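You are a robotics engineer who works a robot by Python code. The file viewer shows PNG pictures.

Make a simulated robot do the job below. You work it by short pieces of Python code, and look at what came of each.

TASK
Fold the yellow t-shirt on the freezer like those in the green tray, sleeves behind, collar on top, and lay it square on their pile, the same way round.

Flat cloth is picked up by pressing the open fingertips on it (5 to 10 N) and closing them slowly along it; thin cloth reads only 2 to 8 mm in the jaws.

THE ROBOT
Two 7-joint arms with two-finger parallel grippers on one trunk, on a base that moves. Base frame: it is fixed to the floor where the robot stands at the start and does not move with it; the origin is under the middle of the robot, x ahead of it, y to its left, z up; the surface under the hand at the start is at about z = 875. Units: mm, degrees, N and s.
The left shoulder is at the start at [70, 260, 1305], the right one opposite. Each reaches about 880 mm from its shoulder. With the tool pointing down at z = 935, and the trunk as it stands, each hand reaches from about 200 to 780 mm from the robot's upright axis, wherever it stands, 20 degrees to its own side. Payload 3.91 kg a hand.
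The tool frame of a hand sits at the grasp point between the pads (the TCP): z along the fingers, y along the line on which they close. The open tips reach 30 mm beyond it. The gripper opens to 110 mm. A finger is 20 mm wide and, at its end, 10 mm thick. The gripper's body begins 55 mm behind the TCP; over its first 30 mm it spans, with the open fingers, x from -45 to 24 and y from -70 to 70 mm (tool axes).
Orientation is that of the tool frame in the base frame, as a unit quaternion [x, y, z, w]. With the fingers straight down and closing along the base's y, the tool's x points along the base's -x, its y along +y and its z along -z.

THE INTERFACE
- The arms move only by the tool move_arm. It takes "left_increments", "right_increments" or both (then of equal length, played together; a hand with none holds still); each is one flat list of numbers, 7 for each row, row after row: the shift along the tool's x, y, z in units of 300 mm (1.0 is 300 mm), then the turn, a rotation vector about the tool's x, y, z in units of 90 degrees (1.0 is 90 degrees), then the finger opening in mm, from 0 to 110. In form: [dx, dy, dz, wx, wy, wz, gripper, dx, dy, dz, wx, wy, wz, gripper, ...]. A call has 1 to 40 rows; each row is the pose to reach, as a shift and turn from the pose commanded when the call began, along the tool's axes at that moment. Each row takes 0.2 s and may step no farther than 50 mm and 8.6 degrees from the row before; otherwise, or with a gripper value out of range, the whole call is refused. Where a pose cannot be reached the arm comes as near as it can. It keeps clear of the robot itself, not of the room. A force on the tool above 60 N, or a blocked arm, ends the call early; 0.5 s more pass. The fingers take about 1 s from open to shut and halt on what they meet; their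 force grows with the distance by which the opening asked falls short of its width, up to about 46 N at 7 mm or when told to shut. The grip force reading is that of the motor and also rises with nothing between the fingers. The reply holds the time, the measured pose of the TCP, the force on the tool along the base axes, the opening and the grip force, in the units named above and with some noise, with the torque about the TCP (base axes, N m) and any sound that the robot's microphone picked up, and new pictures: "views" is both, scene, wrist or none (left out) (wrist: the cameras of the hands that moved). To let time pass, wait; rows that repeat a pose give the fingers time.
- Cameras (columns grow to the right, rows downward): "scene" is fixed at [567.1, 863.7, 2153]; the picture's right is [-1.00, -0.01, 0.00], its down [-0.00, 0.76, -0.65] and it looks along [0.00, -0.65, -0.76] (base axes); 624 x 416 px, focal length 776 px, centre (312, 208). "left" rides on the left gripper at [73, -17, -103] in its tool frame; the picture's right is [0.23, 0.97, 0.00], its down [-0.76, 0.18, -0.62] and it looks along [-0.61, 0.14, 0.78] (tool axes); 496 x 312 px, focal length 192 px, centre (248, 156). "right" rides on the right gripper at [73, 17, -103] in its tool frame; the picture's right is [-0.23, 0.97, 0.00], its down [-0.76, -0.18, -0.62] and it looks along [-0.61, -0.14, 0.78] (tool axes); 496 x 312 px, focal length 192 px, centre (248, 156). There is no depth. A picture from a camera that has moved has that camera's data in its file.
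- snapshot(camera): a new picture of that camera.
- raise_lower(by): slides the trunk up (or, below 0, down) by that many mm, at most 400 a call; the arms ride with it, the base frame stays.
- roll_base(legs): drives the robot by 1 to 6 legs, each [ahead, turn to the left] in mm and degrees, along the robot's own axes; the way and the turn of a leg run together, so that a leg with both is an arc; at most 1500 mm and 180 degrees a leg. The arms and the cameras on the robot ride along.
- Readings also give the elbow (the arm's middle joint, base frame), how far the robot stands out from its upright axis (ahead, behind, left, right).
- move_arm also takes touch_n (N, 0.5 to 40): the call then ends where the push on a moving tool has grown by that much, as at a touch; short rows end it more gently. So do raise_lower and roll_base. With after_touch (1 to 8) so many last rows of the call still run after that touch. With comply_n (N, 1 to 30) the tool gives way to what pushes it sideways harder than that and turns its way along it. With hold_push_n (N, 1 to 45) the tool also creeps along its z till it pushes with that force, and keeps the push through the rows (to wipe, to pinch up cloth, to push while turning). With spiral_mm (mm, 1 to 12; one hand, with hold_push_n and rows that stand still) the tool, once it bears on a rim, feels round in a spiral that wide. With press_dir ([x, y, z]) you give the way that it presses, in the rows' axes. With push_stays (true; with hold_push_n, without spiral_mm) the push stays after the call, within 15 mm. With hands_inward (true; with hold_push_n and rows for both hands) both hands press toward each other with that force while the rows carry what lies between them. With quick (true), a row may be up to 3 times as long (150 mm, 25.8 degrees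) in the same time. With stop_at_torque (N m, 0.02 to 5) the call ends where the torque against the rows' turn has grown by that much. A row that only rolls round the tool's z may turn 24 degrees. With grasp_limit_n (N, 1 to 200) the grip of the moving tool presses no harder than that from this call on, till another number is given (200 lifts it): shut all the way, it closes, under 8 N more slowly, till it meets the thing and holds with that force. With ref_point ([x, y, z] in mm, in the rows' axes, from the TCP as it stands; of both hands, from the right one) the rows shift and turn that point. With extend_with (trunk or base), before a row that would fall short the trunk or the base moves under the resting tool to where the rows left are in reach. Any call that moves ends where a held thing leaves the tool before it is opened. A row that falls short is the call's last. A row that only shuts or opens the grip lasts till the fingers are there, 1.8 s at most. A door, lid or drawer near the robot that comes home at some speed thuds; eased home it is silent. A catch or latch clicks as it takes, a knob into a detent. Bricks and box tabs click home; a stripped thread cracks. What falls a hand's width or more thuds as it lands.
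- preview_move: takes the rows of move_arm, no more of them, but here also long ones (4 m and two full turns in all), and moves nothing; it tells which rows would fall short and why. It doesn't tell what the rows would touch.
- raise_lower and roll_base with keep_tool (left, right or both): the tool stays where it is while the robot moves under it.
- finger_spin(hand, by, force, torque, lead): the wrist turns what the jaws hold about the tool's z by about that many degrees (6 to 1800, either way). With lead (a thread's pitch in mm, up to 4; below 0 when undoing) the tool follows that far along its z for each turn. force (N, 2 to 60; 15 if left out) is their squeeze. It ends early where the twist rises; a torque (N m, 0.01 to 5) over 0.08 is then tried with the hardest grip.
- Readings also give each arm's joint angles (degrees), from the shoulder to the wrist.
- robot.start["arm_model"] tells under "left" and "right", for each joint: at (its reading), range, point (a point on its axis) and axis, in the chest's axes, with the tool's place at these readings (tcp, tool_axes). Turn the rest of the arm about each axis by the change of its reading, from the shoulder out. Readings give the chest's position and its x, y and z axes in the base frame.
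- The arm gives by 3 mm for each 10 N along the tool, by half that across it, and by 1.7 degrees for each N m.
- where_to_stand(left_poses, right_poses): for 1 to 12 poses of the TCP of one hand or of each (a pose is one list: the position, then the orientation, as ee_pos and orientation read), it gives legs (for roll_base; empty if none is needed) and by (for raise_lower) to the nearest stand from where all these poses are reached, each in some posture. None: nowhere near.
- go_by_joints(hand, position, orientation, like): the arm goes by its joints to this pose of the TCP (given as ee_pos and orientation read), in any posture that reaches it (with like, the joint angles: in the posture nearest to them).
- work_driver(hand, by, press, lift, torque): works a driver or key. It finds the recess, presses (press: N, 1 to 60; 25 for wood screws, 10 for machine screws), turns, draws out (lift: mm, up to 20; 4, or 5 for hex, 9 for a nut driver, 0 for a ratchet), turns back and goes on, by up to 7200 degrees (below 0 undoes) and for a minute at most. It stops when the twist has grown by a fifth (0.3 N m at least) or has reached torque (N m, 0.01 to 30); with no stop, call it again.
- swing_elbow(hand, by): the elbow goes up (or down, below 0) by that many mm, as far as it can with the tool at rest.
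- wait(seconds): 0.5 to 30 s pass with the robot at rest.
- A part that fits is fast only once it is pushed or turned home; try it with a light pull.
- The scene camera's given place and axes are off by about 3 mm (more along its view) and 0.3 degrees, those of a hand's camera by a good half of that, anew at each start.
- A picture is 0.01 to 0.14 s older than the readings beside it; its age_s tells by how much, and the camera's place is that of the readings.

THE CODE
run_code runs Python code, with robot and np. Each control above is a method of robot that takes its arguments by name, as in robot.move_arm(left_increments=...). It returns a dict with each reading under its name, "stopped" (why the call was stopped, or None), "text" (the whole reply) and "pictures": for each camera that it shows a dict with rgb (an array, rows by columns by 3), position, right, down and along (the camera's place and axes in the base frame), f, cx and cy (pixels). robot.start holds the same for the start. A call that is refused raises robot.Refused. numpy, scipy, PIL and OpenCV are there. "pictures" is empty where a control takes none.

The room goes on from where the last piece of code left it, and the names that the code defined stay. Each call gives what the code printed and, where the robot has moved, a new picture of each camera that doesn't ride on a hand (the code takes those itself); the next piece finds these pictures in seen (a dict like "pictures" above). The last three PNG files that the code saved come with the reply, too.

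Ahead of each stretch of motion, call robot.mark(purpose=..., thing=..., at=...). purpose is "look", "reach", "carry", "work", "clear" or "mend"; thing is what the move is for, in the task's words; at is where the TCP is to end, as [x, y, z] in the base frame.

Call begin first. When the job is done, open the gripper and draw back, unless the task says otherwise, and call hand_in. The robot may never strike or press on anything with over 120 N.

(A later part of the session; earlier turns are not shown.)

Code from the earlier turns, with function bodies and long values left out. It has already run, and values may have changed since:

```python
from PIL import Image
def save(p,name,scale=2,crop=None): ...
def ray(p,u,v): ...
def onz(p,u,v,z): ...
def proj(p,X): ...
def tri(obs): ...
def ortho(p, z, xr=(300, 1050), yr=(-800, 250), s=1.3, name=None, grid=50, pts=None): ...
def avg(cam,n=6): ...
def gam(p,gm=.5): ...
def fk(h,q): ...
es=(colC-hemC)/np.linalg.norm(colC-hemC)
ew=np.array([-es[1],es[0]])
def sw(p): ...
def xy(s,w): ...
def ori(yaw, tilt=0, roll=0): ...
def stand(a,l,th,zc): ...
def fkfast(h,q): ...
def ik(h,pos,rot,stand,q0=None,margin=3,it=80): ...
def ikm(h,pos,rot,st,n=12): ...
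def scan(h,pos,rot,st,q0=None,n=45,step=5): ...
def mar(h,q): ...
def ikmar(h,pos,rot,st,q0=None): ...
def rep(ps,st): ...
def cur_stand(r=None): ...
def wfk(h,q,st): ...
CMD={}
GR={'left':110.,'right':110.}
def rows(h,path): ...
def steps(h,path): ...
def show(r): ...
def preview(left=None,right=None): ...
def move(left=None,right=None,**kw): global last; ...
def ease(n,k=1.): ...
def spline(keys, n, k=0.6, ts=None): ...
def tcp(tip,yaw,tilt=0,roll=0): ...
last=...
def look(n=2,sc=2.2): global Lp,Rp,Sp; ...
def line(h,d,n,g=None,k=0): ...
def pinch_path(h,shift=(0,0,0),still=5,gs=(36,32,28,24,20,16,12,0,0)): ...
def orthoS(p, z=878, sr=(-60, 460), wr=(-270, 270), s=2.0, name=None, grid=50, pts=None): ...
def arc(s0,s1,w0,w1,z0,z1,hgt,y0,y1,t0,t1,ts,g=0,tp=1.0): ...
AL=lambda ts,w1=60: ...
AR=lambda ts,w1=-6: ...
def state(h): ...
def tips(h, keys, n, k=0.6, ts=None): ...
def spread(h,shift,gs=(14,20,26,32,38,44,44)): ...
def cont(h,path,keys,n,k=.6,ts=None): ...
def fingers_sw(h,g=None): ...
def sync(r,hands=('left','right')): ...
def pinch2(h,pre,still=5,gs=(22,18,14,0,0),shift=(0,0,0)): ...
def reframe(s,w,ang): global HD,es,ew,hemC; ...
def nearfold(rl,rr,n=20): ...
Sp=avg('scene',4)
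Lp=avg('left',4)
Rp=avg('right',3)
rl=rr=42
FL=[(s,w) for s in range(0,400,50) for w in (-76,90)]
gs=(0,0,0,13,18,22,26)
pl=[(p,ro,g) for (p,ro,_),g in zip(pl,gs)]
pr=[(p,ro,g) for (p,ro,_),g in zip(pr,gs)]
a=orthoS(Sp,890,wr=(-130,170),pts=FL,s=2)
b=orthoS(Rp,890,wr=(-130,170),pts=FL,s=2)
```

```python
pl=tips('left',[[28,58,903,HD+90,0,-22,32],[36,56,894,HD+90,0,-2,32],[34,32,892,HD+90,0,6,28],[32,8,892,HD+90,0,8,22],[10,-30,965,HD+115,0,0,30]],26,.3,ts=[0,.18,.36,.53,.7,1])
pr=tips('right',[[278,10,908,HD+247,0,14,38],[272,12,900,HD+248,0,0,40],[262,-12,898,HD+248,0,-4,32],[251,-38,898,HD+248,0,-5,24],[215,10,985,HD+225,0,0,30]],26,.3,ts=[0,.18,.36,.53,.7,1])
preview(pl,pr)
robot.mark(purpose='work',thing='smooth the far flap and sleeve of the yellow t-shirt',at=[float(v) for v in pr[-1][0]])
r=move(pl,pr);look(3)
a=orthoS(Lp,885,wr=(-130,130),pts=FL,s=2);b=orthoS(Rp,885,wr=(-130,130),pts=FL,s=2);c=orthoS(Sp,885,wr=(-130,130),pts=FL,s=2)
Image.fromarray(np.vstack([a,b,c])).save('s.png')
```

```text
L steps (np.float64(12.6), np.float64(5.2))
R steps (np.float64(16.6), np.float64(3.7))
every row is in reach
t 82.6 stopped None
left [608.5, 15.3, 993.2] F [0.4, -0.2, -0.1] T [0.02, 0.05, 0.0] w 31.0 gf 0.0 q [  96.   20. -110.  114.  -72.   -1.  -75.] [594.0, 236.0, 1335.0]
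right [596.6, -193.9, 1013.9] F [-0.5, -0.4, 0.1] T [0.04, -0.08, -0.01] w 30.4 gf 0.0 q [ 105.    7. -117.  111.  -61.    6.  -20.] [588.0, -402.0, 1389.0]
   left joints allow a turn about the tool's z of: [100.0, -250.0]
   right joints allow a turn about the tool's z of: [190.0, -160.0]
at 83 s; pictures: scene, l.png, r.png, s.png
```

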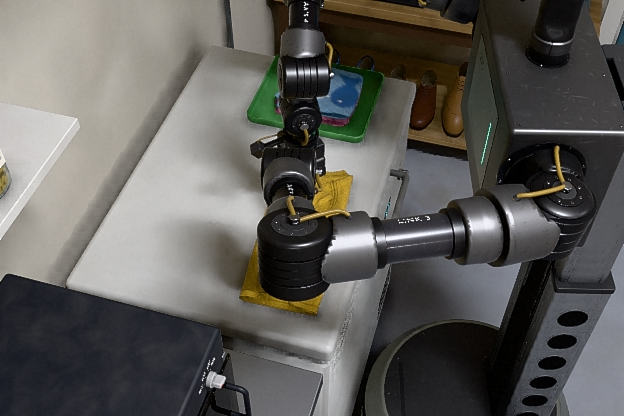

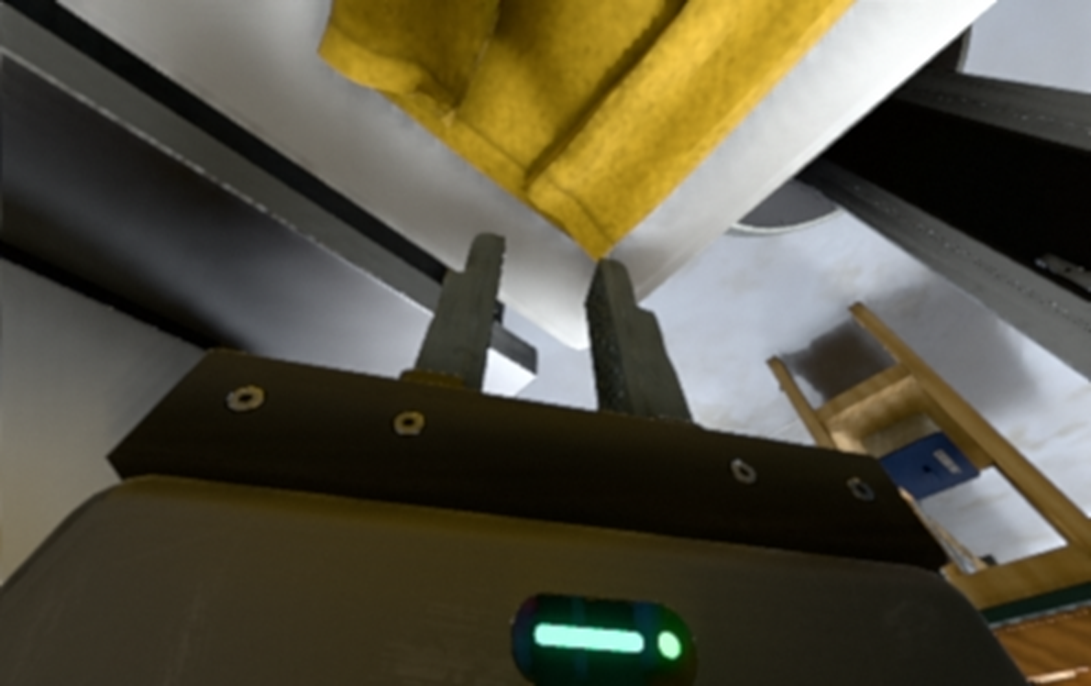

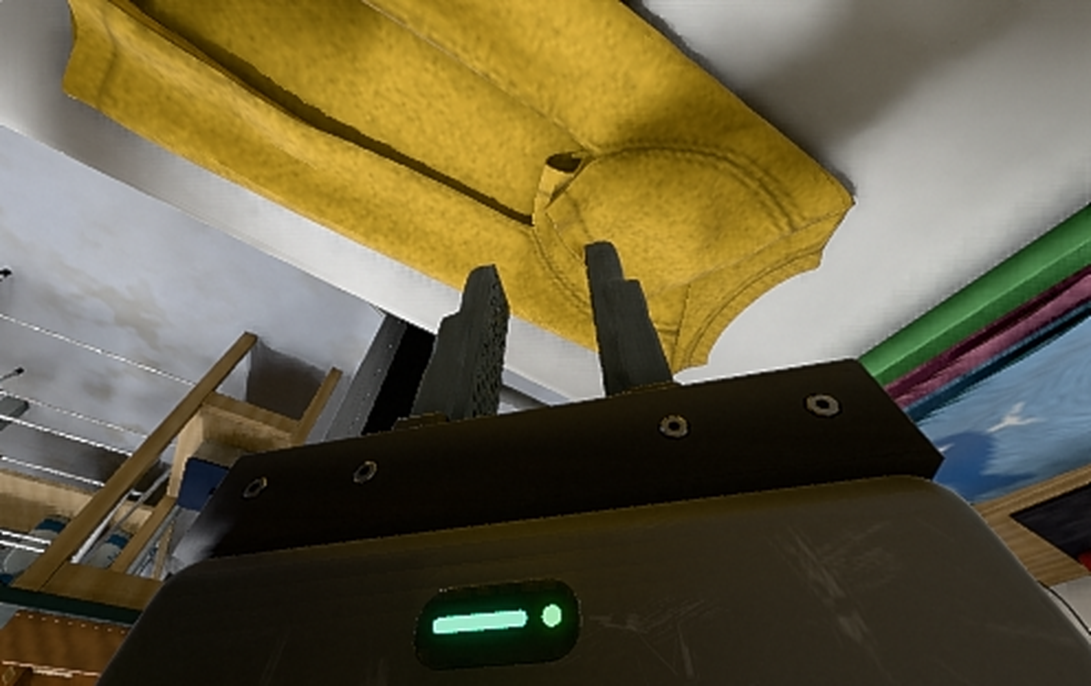

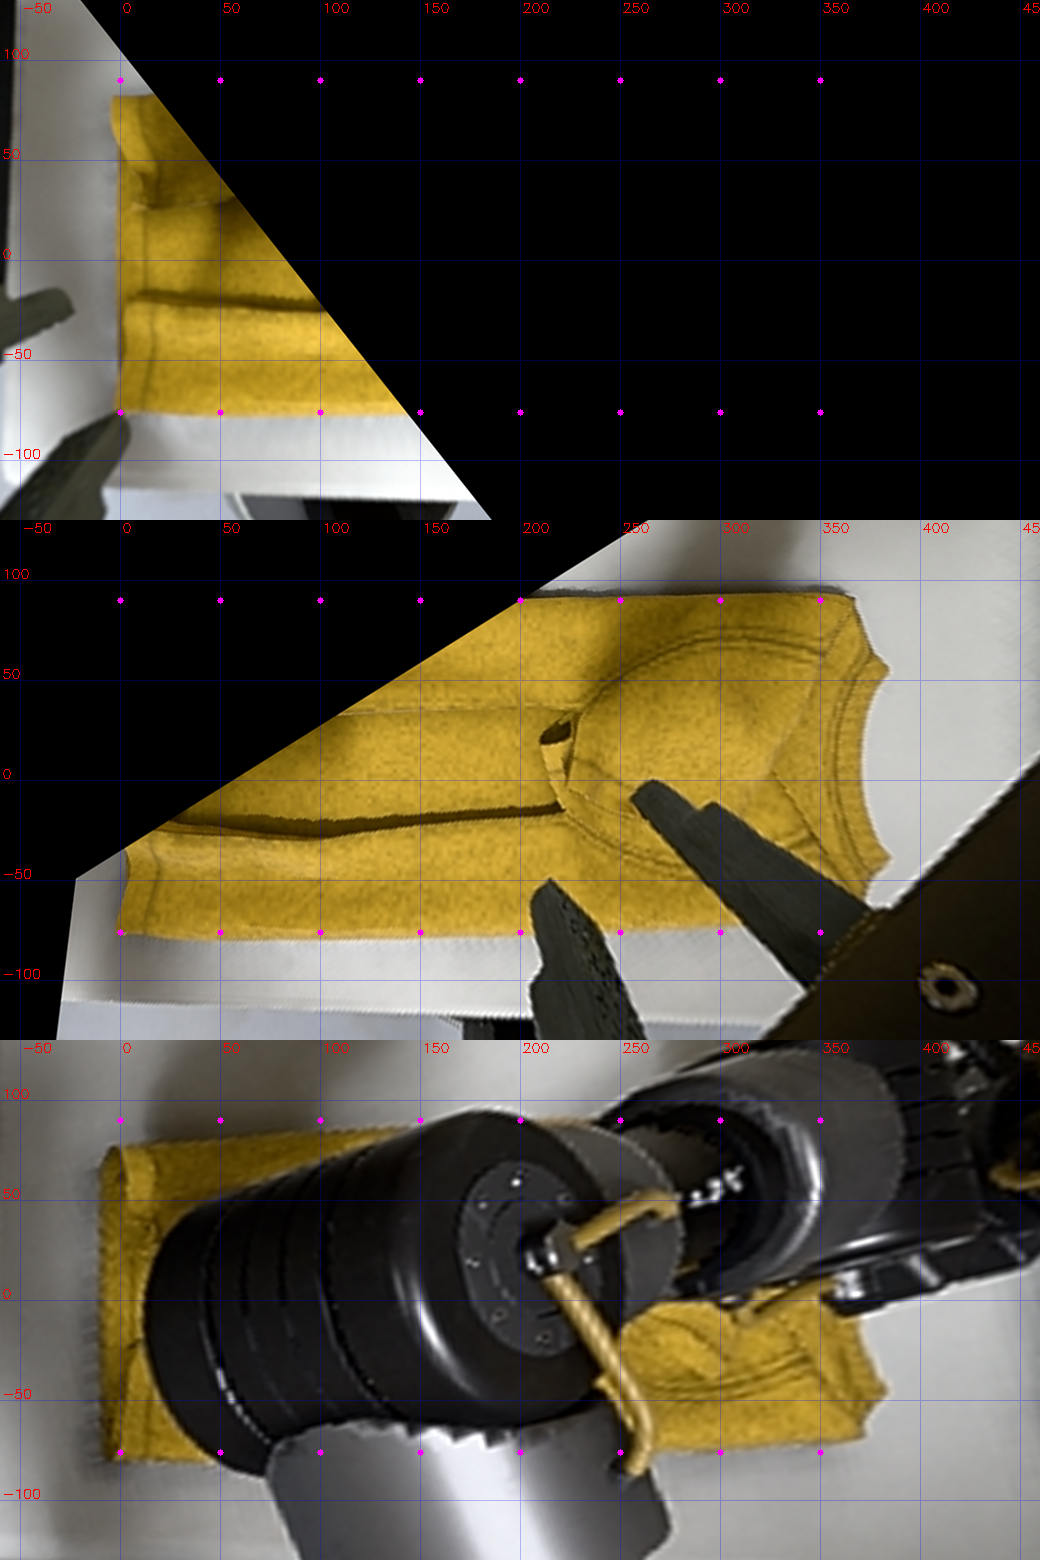

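```python
sync(last)
def chain(h,segs):
    sv=CMD[h],GR[h];out=[]
    for keys,n in segs:
        p=tips(h,keys,n,0);out+=p;CMD[h]=(p[-1][0],p[-1][1]);GR[h]=p[-1][2]
    CMD[h],GR[h]=sv;return out
YH=HD+180
def halfplan(tl,tr,rl,rr,tl2,tr2):
    pl=chain('left',[([[12,-60,930,YH,tl,0,30]],6),([[16,-60,880,YH,tl,0,30]],2),([[60,-60,945,YH,tl,-rl*.2,0],[180,-57,985,YH,(tl+tl2)/2,-rl*.5,0],[290,-55,950,YH,tl2,-rl*.85,0],[340,-54,905,YH,tl2,-rl,0]],16)])
    pr=chain('right',[([[30,65,950,YH,tr,0,30]],6),([[16,65,880,YH,tr,0,30]],2),([[60,65,945,YH,tr,-rr*.2,0],[180,68,985,YH,(tr+tr2)/2,-rr*.5,0],[290,70,950,YH,tr2,-rr*.85,0],[340,71,905,YH,tr2,-rr,0]],16)])
    return pl,pr
print(ori(YH,0,30).as_matrix()[:,2],es)
for a in [(-15,0,-30,-30,-15,0),(-20,0,-30,-30,-25,0),(-25,0,-35,-35,-30,0)]:
    print(a);preview(*halfplan(*a))
```

```text
[-0.12171356 -0.48495959 -0.8660254 ] [-0.24342712 -0.96991919]
(-15, 0, -30, -30, -15, 0)
L steps (np.float64(34.6), np.float64(11.1))
R steps (np.float64(35.7), np.float64(7.5))
right hand would fall short: row 7, 8, 9 (row 7: joint 2 at its end (1 is at the shoulder); short by 7.0 mm and 0.0 degrees; another posture of the arm reaches the last pose; with extend_with the robot looks for a place from which the rows are in reach)
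(-20, 0, -30, -30, -25, 0)
L steps (np.float64(34.7), np.float64(11.3))
R steps (np.float64(35.7), np.float64(7.5))
right hand would fall short: row 7, 8, 9 (row 7: joint 2 at its end (1 is at the shoulder); short by 7.0 mm and 0.0 degrees; another posture of the arm reaches the last pose; with extend_with the robot looks for a place from which the rows are in reach)
(-25, 0, -35, -35, -30, 0)
L steps (np.float64(34.5), np.float64(11.6))
R steps (np.float64(35.7), np.float64(7.5))
right hand would fall short: row 7, 8, 9, 10, 11 (row 7: joint 2 at its end (1 is at the shoulder); short by 7.0 mm and 0.0 degrees; another posture of the arm reaches the last pose; with extend_with the robot looks for a place from which the rows are in reach)
at 83 s; pictures: scene
```

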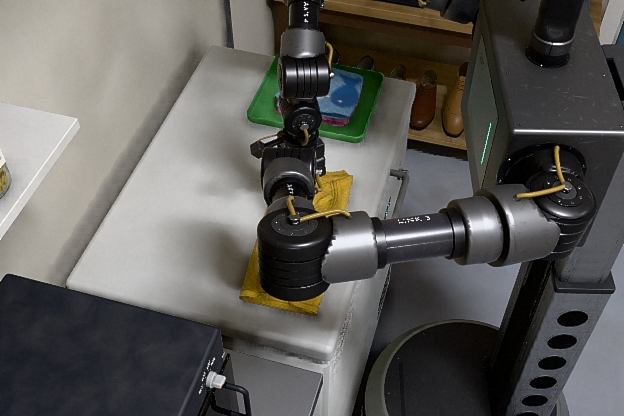

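```python
for a in [(-15,-4,30,30,-20,0),(-20,-8,35,35,-25,-5),(-20,-8,40,40,-30,-10),(-10,0,20,20,-15,0)]:
    print(a);preview(*halfplan(*a))
st0=cur_stand()
def P3(s,w,z,y,t,r): return tcp([*xy(s,w),z],y,t,r),ori(y,t,r)
for th in [-5,-1,3,7]:
  for zc in [1305,1250]:
    st=(st0[0],st0[1],th,zc);o=[]
    for h,k in [('right',(16,65,878,YH,0,0)),('right',(16,65,878,YH,-6,0)),('left',(16,-60,878,YH,-15,0)),('left',(340,-54,905,YH,-20,-20)),('left',(340,-54,905,YH,-20,-35)),('right',(340,71,905,YH,0,-35)),('left',(215,-60,895,YH,-12,0)),('right',(215,72,895,YH,0,0))]:
        q,m,_=ikmar(h,*P3(*k),st);o.append(int(m))
    print(th,zc,o)
```

```text
(-15, -4, 30, 30, -20, 0)
L steps (np.float64(36.8), np.float64(11.1))
R steps (np.float64(37.0), np.float64(7.6))
left hand would fall short: row 17, 18, 19, 20, 21, 22, 23, 24 (row 17: joint 2, 5 at its end (1 is at the shoulder); short by 20.0 mm and 2.0 degrees; no clear posture reaches the last pose from here; with extend_with the robot looks for a place from which the rows are in reach)
right hand would fall short: row 8 (row 8: joint 2 at its end (1 is at the shoulder); short by 21.0 mm and 0.0 degrees; another posture of the arm reaches the last pose; with extend_with the robot looks for a place from which the rows are in reach)
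(-20, -8, 35, 35, -25, -5)
L steps (np.float64(36.9), np.float64(11.3))
R steps (np.float64(37.1), np.float64(7.7))
left hand would fall short: row 16, 17, 18, 19, 20, 21, 22, 23, 24 (row 16: joint 2, 5 at its end (1 is at the shoulder); short by 11.0 mm and 1.0 degrees; no clear posture reaches the last pose from here; with extend_with the robot looks for a place from which the rows are in reach)
right hand would fall short: row 8 (row 8: joint 2 at its end (1 is at the shoulder); short by 6.0 mm and 0.0 degrees; another posture of the arm reaches the last pose; with extend_with the robot looks for a place from which the rows are in reach)
(-20, -8, 40, 40, -30, -10)
L steps (np.float64(37.0), np.float64(11.3))
R steps (np.float64(37.2), np.float64(7.7))
left hand would fall short: row 16, 17, 18, 19, 20, 21, 22, 23, 24 (row 16: joint 2, 5 at its end (1 is at the shoulder); short by 26.0 mm and 3.0 degrees; no clear posture reaches the last pose from here; with extend_with the robot looks for a place from which the rows are in reach)
right hand would fall short: row 8 (row 8: joint 2 at its end (1 is at the shoulder); short by 6.0 mm and 0.0 degrees; another posture of the arm reaches the last pose; with extend_with the robot looks for a place from which the rows are in reach)
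(-10, 0, 20, 20, -15, 0)
L steps (np.float64(36.5), np.float64(10.9))
R steps (np.float64(36.6), np.float64(7.5))
left hand would fall short: row 18, 19, 20, 21, 22, 23, 24 (row 18: joint 2, 5 at its end (1 is at the shoulder); short by 19.0 mm and 1.0 degrees; no clear posture reaches the last pose from here; it does with the tool turned by [-24.0, -12.0, -12.0] degrees about the base axes; with extend_with the robot looks for a place from which the rows are in reach)
right hand would fall short: row 7, 8, 9 (row 7: joint 2 at its end (1 is at the shoulder); short by 7.0 mm and 0.0 degrees; another posture of the arm reaches the last pose; with extend_with the robot looks for a place from which the rows are in reach)
-5 1305 [-13, -11, 17, -18, -34, 37, 11, 23]
-5 1250 [-11, -7, 10, -19, -32, 32, 12, 24]
-1 1305 [-6, -1, 20, -21, -42, 34, 9, 24]
-1 1250 [-3, 0, 14, -22, -37, 28, 9, 24]
3 1305 [2, 5, 23, -24, -48, 30, 7, 24]
3 1250 [5, 6, 18, -25, -44, 25, 7, 24]
7 1305 [10, 11, 24, -28, -54, 28, 5, 24]
7 1250 [11, 11, 21, -29, -51, 22, 4, 24]
at 83 s; pictures: scene
```

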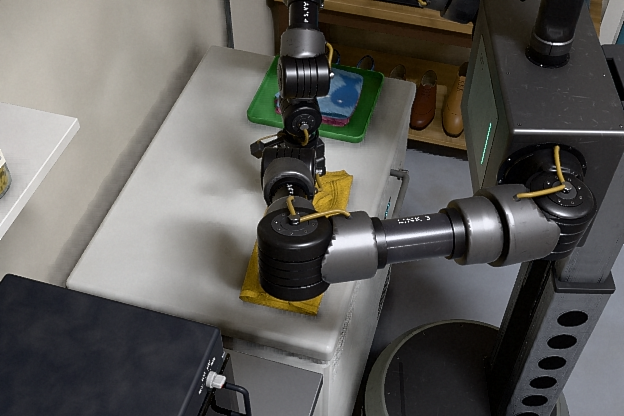

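```python
for th in [3,-1,-10,-20,-30,-40]:
    st=(st0[0],st0[1],th,1305);print('th',th)
    for s_ in ([200,240,280,340] if th>-5 else [280,340]):
        o=[]
        for tl,rl in [(-10,0),(-10,-15),(-10,-30),(-20,0),(-20,-15),(-20,-30)]:
            o.append(int(ikmar('left',*P3(s_,-54,905,YH,tl,rl),st)[1]))
        o2=[int(ikmar('right',*P3(s_,71,905,YH,0,rl),st)[1]) for rl in (0,-15,-30)]
        print('   s',s_,o,o2)
```

```text
th 3
   s 200 [9, -2, -13, 7, -4, -14] [25, 31, 36]
   s 240 [4, -6, -18, 2, -8, -18] [24, 31, 33]
   s 280 [0, -12, -25, -1, -13, -23] [23, 31, 31]
   s 340 [-8, -21, -47, -9, -20, -36] [22, 29, 29]
th -1
   s 200 [12, 0, -10, 8, -2, -12] [25, 31, 40]
   s 240 [7, -4, -15, 4, -6, -16] [24, 31, 37]
   s 280 [2, -9, -21, 0, -10, -21] [23, 31, 35]
   s 340 [-4, -17, -41, -6, -17, -32] [23, 32, 33]
th -10
   s 280 [8, -2, -13, 3, -5, -15] [24, 32, 40]
   s 340 [2, -9, -24, -1, -11, -22] [24, 32, 40]
th -20
   s 280 [14, 4, -6, 7, 0, -9] [15, 27, 38]
   s 340 [9, -1, -13, 3, -5, -15] [23, 31, 38]
th -30
   s 280 [19, 10, 2, 10, 5, -2] [3, 15, 24]
   s 340 [14, 6, -4, 7, 0, -7] [11, 22, 31]
th -40
   s 280 [12, 15, 9, 9, 8, 3] [-15, 0, 9]
   s 340 [20, 12, 4, 11, 6, 0] [-4, 7, 16]
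at 83 s; pictures: none, as the robot has not moved
```

```python
robot.mark(purpose='reach',thing='hem of the yellow t-shirt',at=[float(v) for v in P3(16,65,885,YH,0,0)[0]])
r=robot.roll_base(legs=[[0,4]]);last=r;sync(r);show(r);print(cur_stand())
def halfplan(tl,tr,rl,rr,tl2,tr2,se=345):
    pl=chain('left',[([[12,-60,930,YH,tl,0,30]],9),([[18,-60,877,YH,tl,0,30]],2),([[70,-60,945,YH,tl,rl*.2,0],[180,-57,985,YH,(tl+tl2)/2,rl*.5,0],[290,-55,950,YH,tl2,rl*.85,0],[se,-54,905,YH,tl2,rl,0]],16)])
    pr=chain('right',[([[30,65,950,YH,tr,0,30]],9),([[18,65,877,YH,tr,0,30]],2),([[70,65,945,YH,tr,rr*.2,0],[180,68,985,YH,(tr+tr2)/2,rr*.5,0],[290,70,950,YH,tr2,rr*.85,0],[se,71,905,YH,tr2,rr,0]],16)])
    return pl,pr
for a in [(-12,0,10,0,-10,0),(-8,0,15,0,-8,0),(-14,-3,15,-20,-12,0),(-4,0,20,0,-4,0)]:
    print(a);preview(*halfplan(*a))
```

```text
t 84.0 stopped None
left [597.8, 48.9, 993.4] F [0.3, 0.0, -0.2] T [0.0, 0.05, -0.01] w 31.0 gf 0.0 q [  96.   20. -110.  114.  -72.   -1.  -75.] [568.0, 266.0, 1335.0]
right [600.7, -160.8, 1013.9] F [-0.2, -0.4, -0.1] T [0.06, -0.04, 0.0] w 30.4 gf 0.1 q [ 105.    7. -117.  111.  -61.    6.  -20.] [607.0, -371.0, 1389.0]
(153.2, -115.9, np.float64(3.032361596484325), 1304.2)
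(-12, 0, 10, 0, -10, 0)
L steps (np.float64(31.7), np.float64(6.9))
R steps (np.float64(37.0), np.float64(5.5))
left hand would fall short: row 27 (row 27: the arm would meet the robot's body; short by 7.0 mm and 0.0 degrees; no clear posture reaches the last pose from here; it does with the tool turned by [-13.0, -8.0, 0.0] degrees about the base axes; with extend_with the robot looks for a place from which the rows are in reach)
(-8, 0, 15, 0, -8, 0)
L steps (np.float64(31.5), np.float64(6.8))
R steps (np.float64(37.0), np.float64(5.5))
every row is in reach
(-14, -3, 15, -20, -12, 0)
L steps (np.float64(31.6), np.float64(6.9))
R steps (np.float64(37.0), np.float64(5.5))
every row is in reach
(-4, 0, 20, 0, -4, 0)
L steps (np.float64(31.3), np.float64(6.8))
R steps (np.float64(37.0), np.float64(5.5))
every row is in reach
at 84 s; pictures: scene
```

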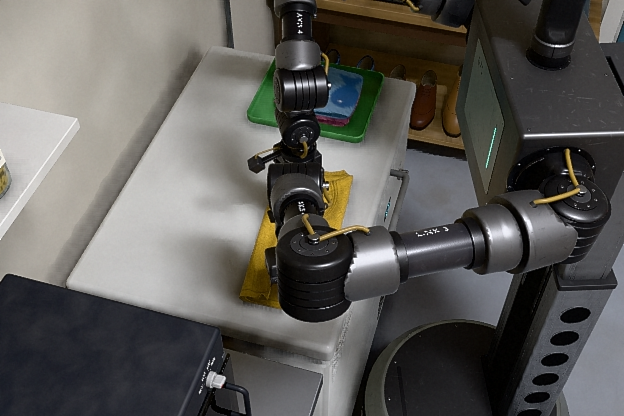

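```python
print(state('left').round(1),state('right').round(1))
pl=tips('left',[[8,-58,945,YH-8,-16,0,30],[18,-57,897,YH,-16,0,30]],15,ts=[0,.65,1])
pr=tips('right',[[50,68,955,YH+3,0,0,30],[18,64,897,YH,0,0,30]],15,ts=[0,.65,1])
preview(pl,pr)
def seg_d(a,b,c,d):
    t=np.linspace(0,1,12)[:,None];A=a+(b-a)*t;B=c+(d-c)*t
    return np.linalg.norm(A[:,None]-B[None],axis=2).min()
def caps(h,q,st):
    t,ro,p=wfk(h,q,st);M=ro.as_matrix();T=lambda x,y,z:t+M@np.array([x,y,z]);cy=-17 if h=='left' else 17
    return [('upper',p[1],p[3],58),('fore',p[3],p[4],50),('wrist',p[4],p[5],48),('hand',p[5],T(0,0,-100),42),('body',T(-8,-50,-72),T(-8,50,-72),34),('cam',T(40,cy,-120),T(76,cy,-106),22),('fing',T(0,0,-55),T(0,0,20),22)]
def clearance(pl,pr,st=None):
    st=st or cur_stand();ql=np.array(last['left_joint angles']);qr=np.array(last['right_joint angles']);out=[]
    for (a,ra,_),(b,rb,_) in zip(pl,pr):
        ql,e1,_=ik('left',a,ra,st,ql,margin=0);qr,e2,_=ik('right',b,rb,st,qr,margin=0)
        out.append(min((round(seg_d(x[1],x[2],y[1],y[2])-x[3]-y[3]),x[0],y[0]) for x in caps('left',ql,st) for y in caps('right',qr,st)))
    return out
print(clearance(pl,pr))
```

```text
[-20.1 -48.  963.4 105.1   0.2  -0.   30. ] [182.8   5.8 983.9 215.2   0.3   0.   30. ]
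L steps (np.float64(10.5), np.float64(7.7))
R steps (np.float64(20.0), np.float64(6.7))
every row is in reach
[(61, 'cam', 'body'), (50, 'cam', 'body'), (37, 'cam', 'body'), (25, 'cam', 'body'), (17, 'cam', 'body'), (15, 'cam', 'body'), (20, 'cam', 'body'), (26, 'cam', 'body'), (31, 'cam', 'body'), (33, 'cam', 'body'), (32, 'cam', 'hand'), (30, 'cam', 'hand'), (27, 'cam', 'hand'), (25, 'cam', 'hand'), (23, 'cam', 'hand')]
at 84 s; pictures: scene
```

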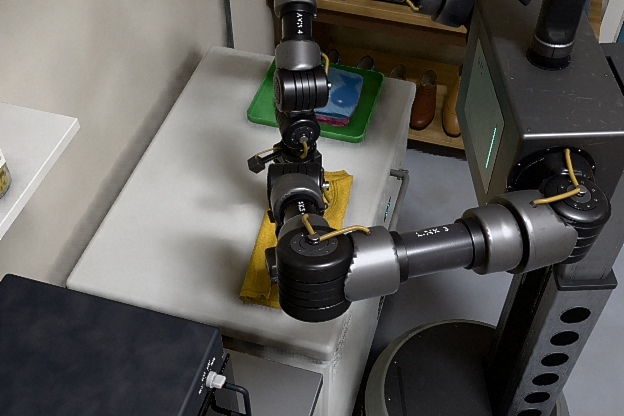

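```python
pl=tips('left',[[-8,-58,958,125,-10,0,30],[8,-58,940,YH-8,-17,0,30],[18,-57,897,YH,-17,0,30]],15,ts=[0,.3,.65,1])
pr=tips('right',[[135,55,978,195,0,0,30],[55,72,955,YH+3,0,0,30],[18,64,897,YH,0,0,30]],15,ts=[0,.3,.65,1])
preview(pl,pr);print(min(clearance(pl,pr)))
robot.mark(purpose='reach',thing='hem corners of the yellow t-shirt',at=[float(v) for v in pr[-1][0]])
r=move(pl,pr);look(3)
a=orthoS(Lp,884,(-60,100),(-120,40),4.5,pts=fingers_sw('left'),grid=20);b=orthoS(Rp,884,(-60,100),(-10,150),4.5,pts=fingers_sw('right'),grid=20)
Image.fromarray(np.hstack([a,b])).save('s.png')
```

```text
L steps (np.float64(9.0), np.float64(10.1))
R steps (np.float64(23.9), np.float64(8.2))
every row is in reach
(26, 'cam', 'hand')
Traceback (most recent call last):
  File "code48", line 6, in <module>
    r=move(pl,pr);look(3)
  File "code14", line 34, in move
    r=robot.move_arm(**kw);last=r
Refused: row 7 steps farther than a row can; nothing moved
at 84 s; pictures: scene
```

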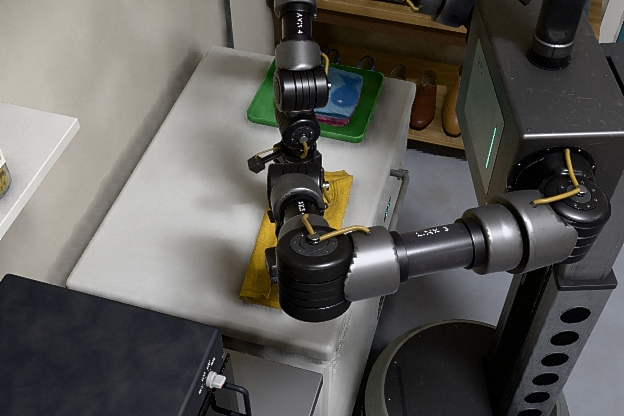

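```python
pl=tips('left',[[-8,-58,958,127,-10,0,30],[8,-58,940,YH-10,-17,0,30],[18,-57,897,YH,-17,0,30]],17,.45,ts=[0,.3,.65,1])
pr=tips('right',[[135,55,978,195,0,0,30],[55,72,955,YH+3,0,0,30],[18,64,897,YH,0,0,30]],17,.45,ts=[0,.3,.65,1])
print(steps('left',pl),steps('right',pr),min(clearance(pl,pr)))
r=move(pl,pr);look(3)
a=orthoS(Lp,884,(-60,100),(-120,40),4.5,pts=fingers_sw('left'),grid=20);b=orthoS(Rp,884,(-60,100),(-10,150),4.5,pts=fingers_sw('right'),grid=20)
Image.fromarray(np.hstack([a,b])).save('s.png')
```

```text
(np.float64(7.7), np.float64(7.3)) (np.float64(19.8), np.float64(6.9)) (26, 'cam', 'hand')
t 87.7 stopped None
left [571.5, 15.4, 926.1] F [0.5, 0.0, -0.1] T [-0.01, 0.07, -0.01] w 31.0 gf 0.1 q [  87.   15. -116.  122.  -68.  -33.   -3.] [576.0, 238.0, 1273.0]
right [696.8, -15.8, 926.7] F [-0.3, -0.2, 0.1] T [0.03, -0.04, -0.01] w 30.4 gf 0.0 q [  88.  -19. -121.   52.  -64.   17.    2.] [576.0, -205.0, 1278.0]
   left joints allow a turn about the tool's z of: [170.0, -170.0]
   right joints allow a turn about the tool's z of: [190.0, -190.0]
at 88 s; pictures: scene, l.png, r.png, s.png
```

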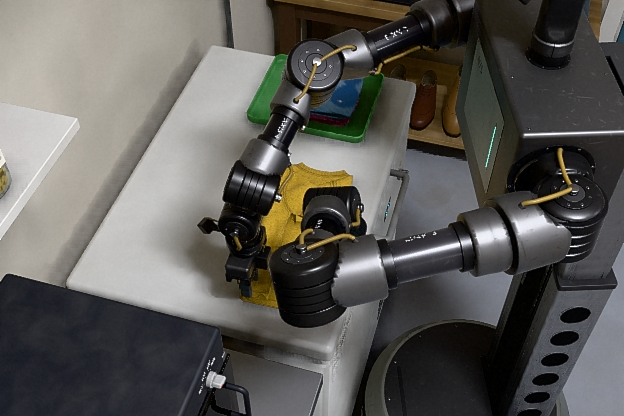

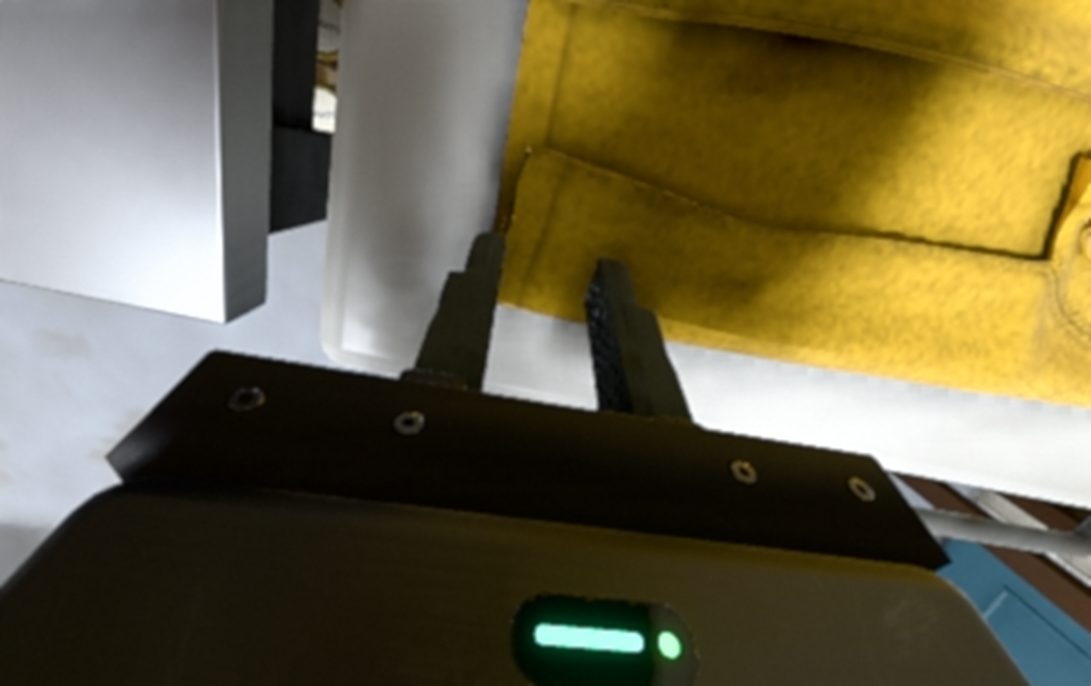

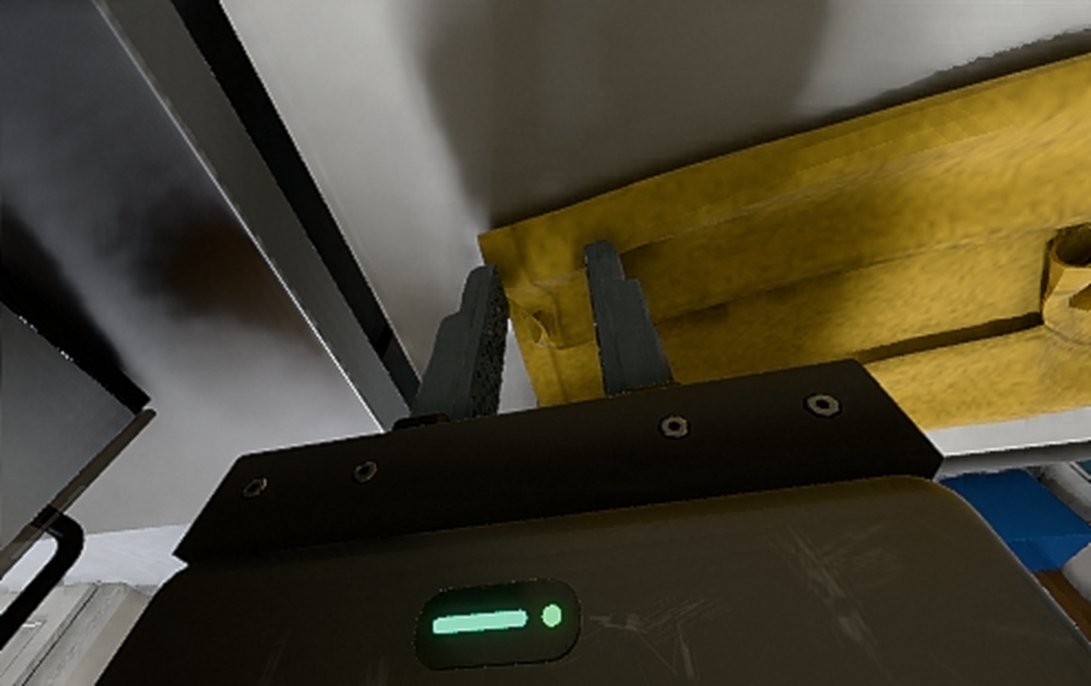

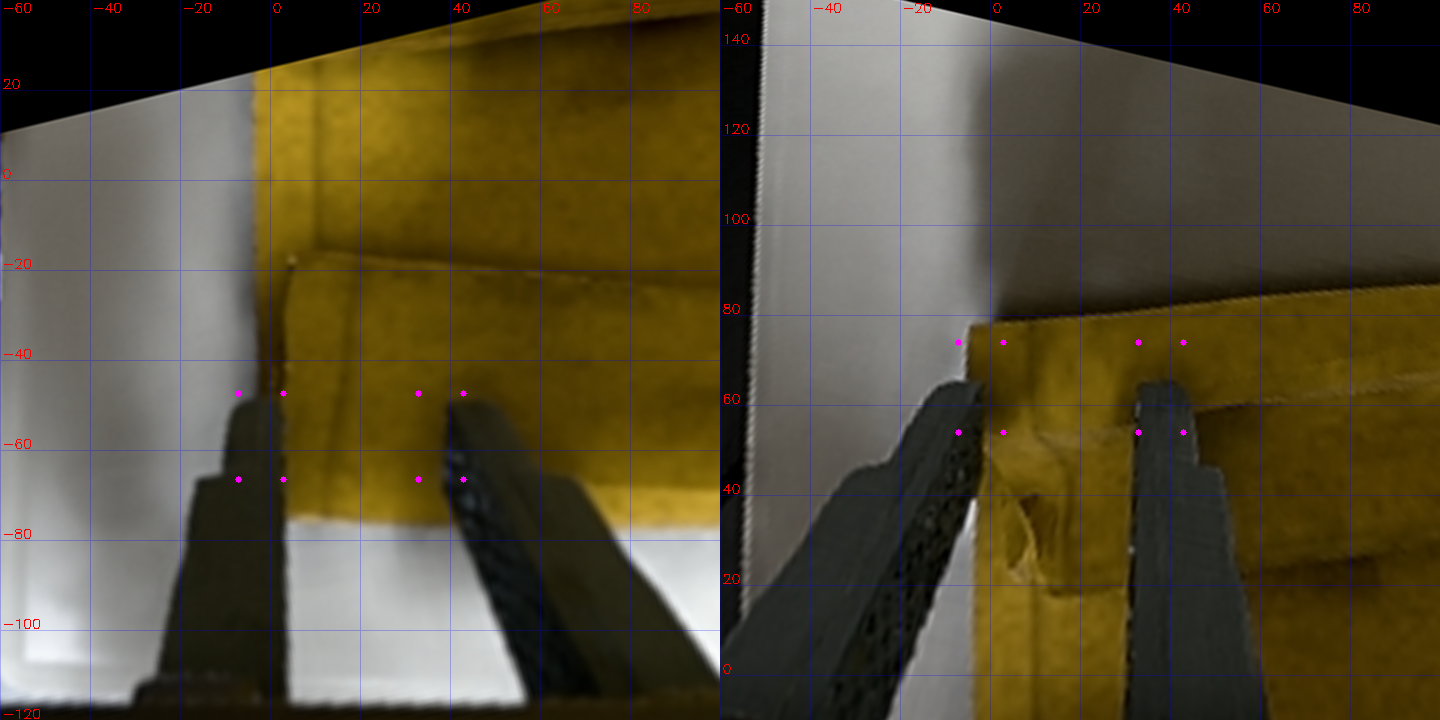

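```python
GR['left']=GR['right']=34.
robot.mark(purpose='work',thing='pinch the hem of the yellow t-shirt',at=[float(v) for v in CMD['right'][0]+[*(5*es-3*ew),-17]])
gs=(30,26,22,18,14,0,0)
r=move(pinch2('left',[*(9*es-2*ew),-10],still=4,gs=gs),pinch2('right',[*(5*es-3*ew),-11],still=4,gs=gs),hold_push_n=8)
look(3)
print(state('left').round(1),state('right').round(1))
orthoS(Sp,885,wr=(-130,130),pts=FL,s=2.4,name='s.png')
```

```text
t 96.2 stopped None
left [569.2, 5.8, 910.4] F [-0.4, -0.2, 7.3] T [-0.02, 0.09, 0.0] w 4.1 gf 8.7 q [  85.   14. -116.  120.  -67.  -35.   -4.] [577.0, 228.0, 1257.0]
right [692.1, -20.7, 909.6] F [-0.4, 0.6, 8.2] T [-0.02, -0.06, 0.01] w 5.5 gf 10.2 q [  86.  -18. -121.   53.  -63.   14.    3.] [578.0, -211.0, 1267.0]
   left joints allow a turn about the tool's z of: [170.0, -180.0]
   right joints allow a turn about the tool's z of: [190.0, -190.0]
[ 28.6 -56.  879.6 165.8 -17.1  -0.2   0. ] [ 24.4  60.6 877.1 165.8  -0.2  -0.3   0. ]
at 96 s; pictures: scene, l.png, r.png, s.png
```

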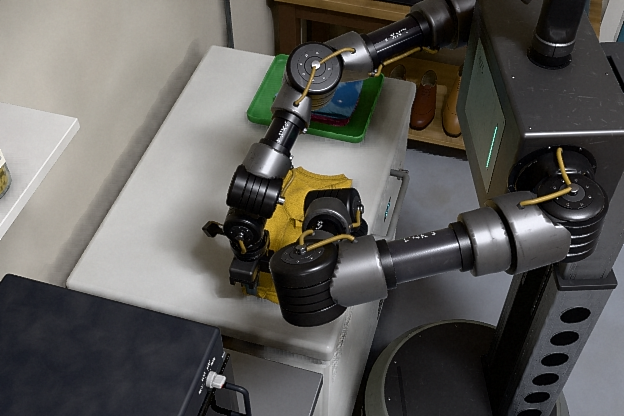

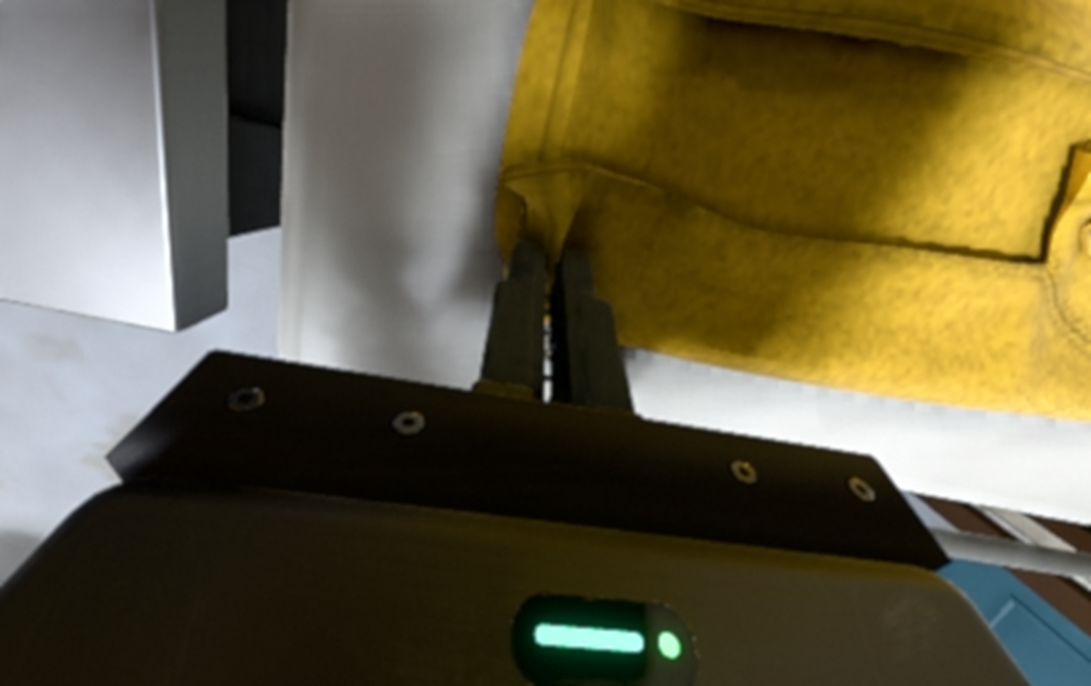

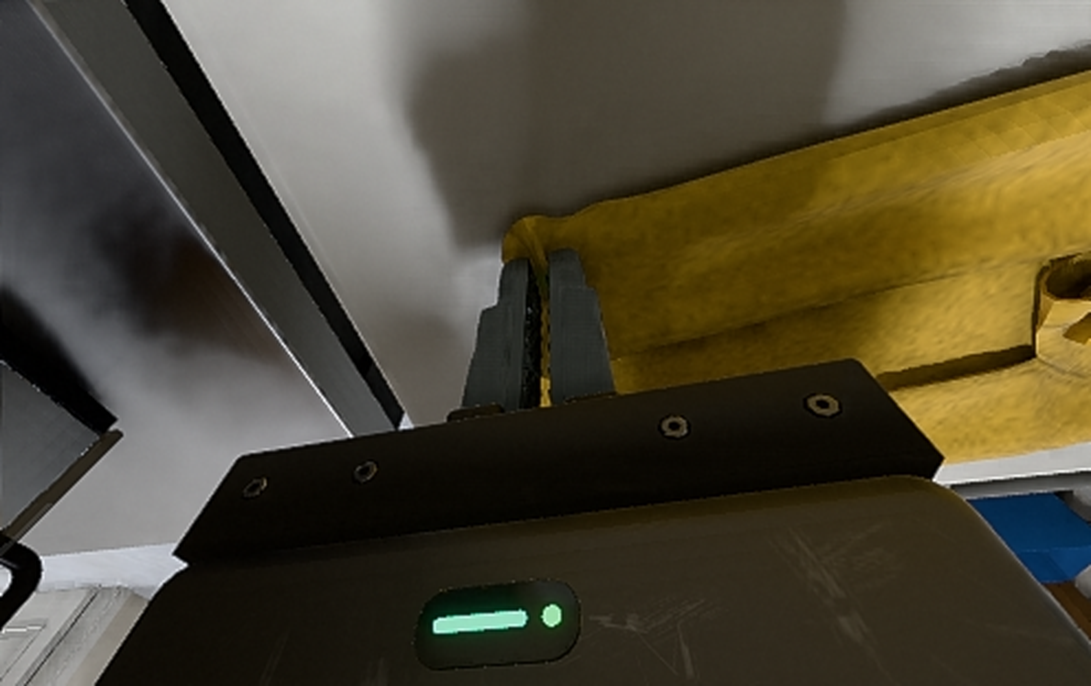

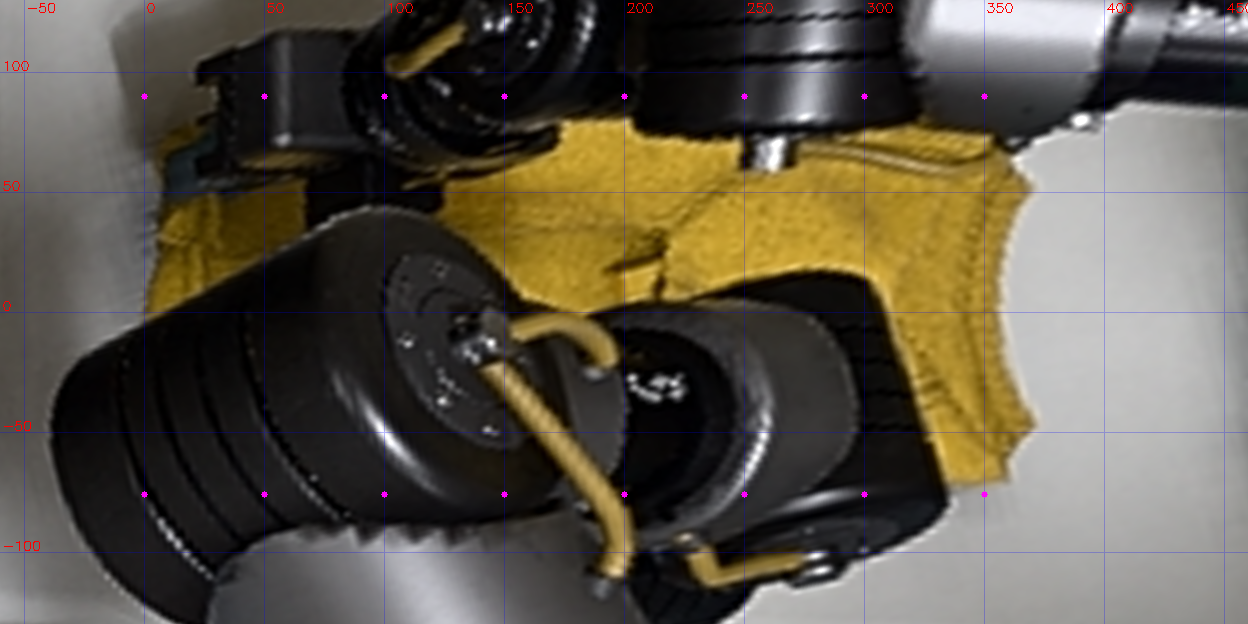

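```python
KLf=[[40,-57,905,YH,-17,0,0],[90,-57,955,YH,-17,0,0],[180,-55,990,YH,-17,2,0],[265,-53,960,YH,-17,5,0],[315,-52,908,YH,-17,8,0]]
KRf=[[36,61,904,YH,0,0,0],[87,62,955,YH,0,-3,0],[180,64,990,YH,0,-8,0],[265,66,960,YH,0,-14,0],[317,67,908,YH,0,-18,0]]
tsf=[0,.12,.3,.55,.8,1]
pl=tips('left',KLf,28,.4,tsf);pr=tips('right',KRf,28,.4,tsf)
preview(pl,pr);print(min(clearance(pl,pr)))
robot.mark(purpose='work',thing='fold the yellow t-shirt in half, hem to shoulders',at=[float(v) for v in pr[-1][0]])
r=move(pl[:14],pr[:14]);look(2)
print(state('left').round(1),state('right').round(1))
```

```text
L steps (np.float64(17.5), np.float64(0.5))
R steps (np.float64(18.7), np.float64(1.1))
every row is in reach
(21, 'cam', 'hand')
t 100.3 stopped None
left [538.2, -122.8, 1015.5] F [0.5, -0.2, -0.1] T [0.0, -0.01, 0.01] w 4.1 gf 8.1 q [ 103.   -9. -110.  121.  -69.  -16.   21.] [576.0, 79.0, 1374.0]
right [662.5, -158.2, 1017.0] F [-0.5, 0.0, 0.2] T [0.0, -0.01, 0.0] w 4.9 gf 7.6 q [  98.   13. -108.  100.  -66.    4.   14.] [612.0, -410.0, 1348.0]
   left joints allow a turn about the tool's z of: [190.0, -150.0]
   right joints allow a turn about the tool's z of: [160.0, -200.0]
[161.9 -55.5 987.9 165.9 -17.    1.5   0. ] [161.5  63.6 987.9 165.9  -0.   -6.9   0. ]
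at 100 s; pictures: scene, l.png, r.png, s.png
```

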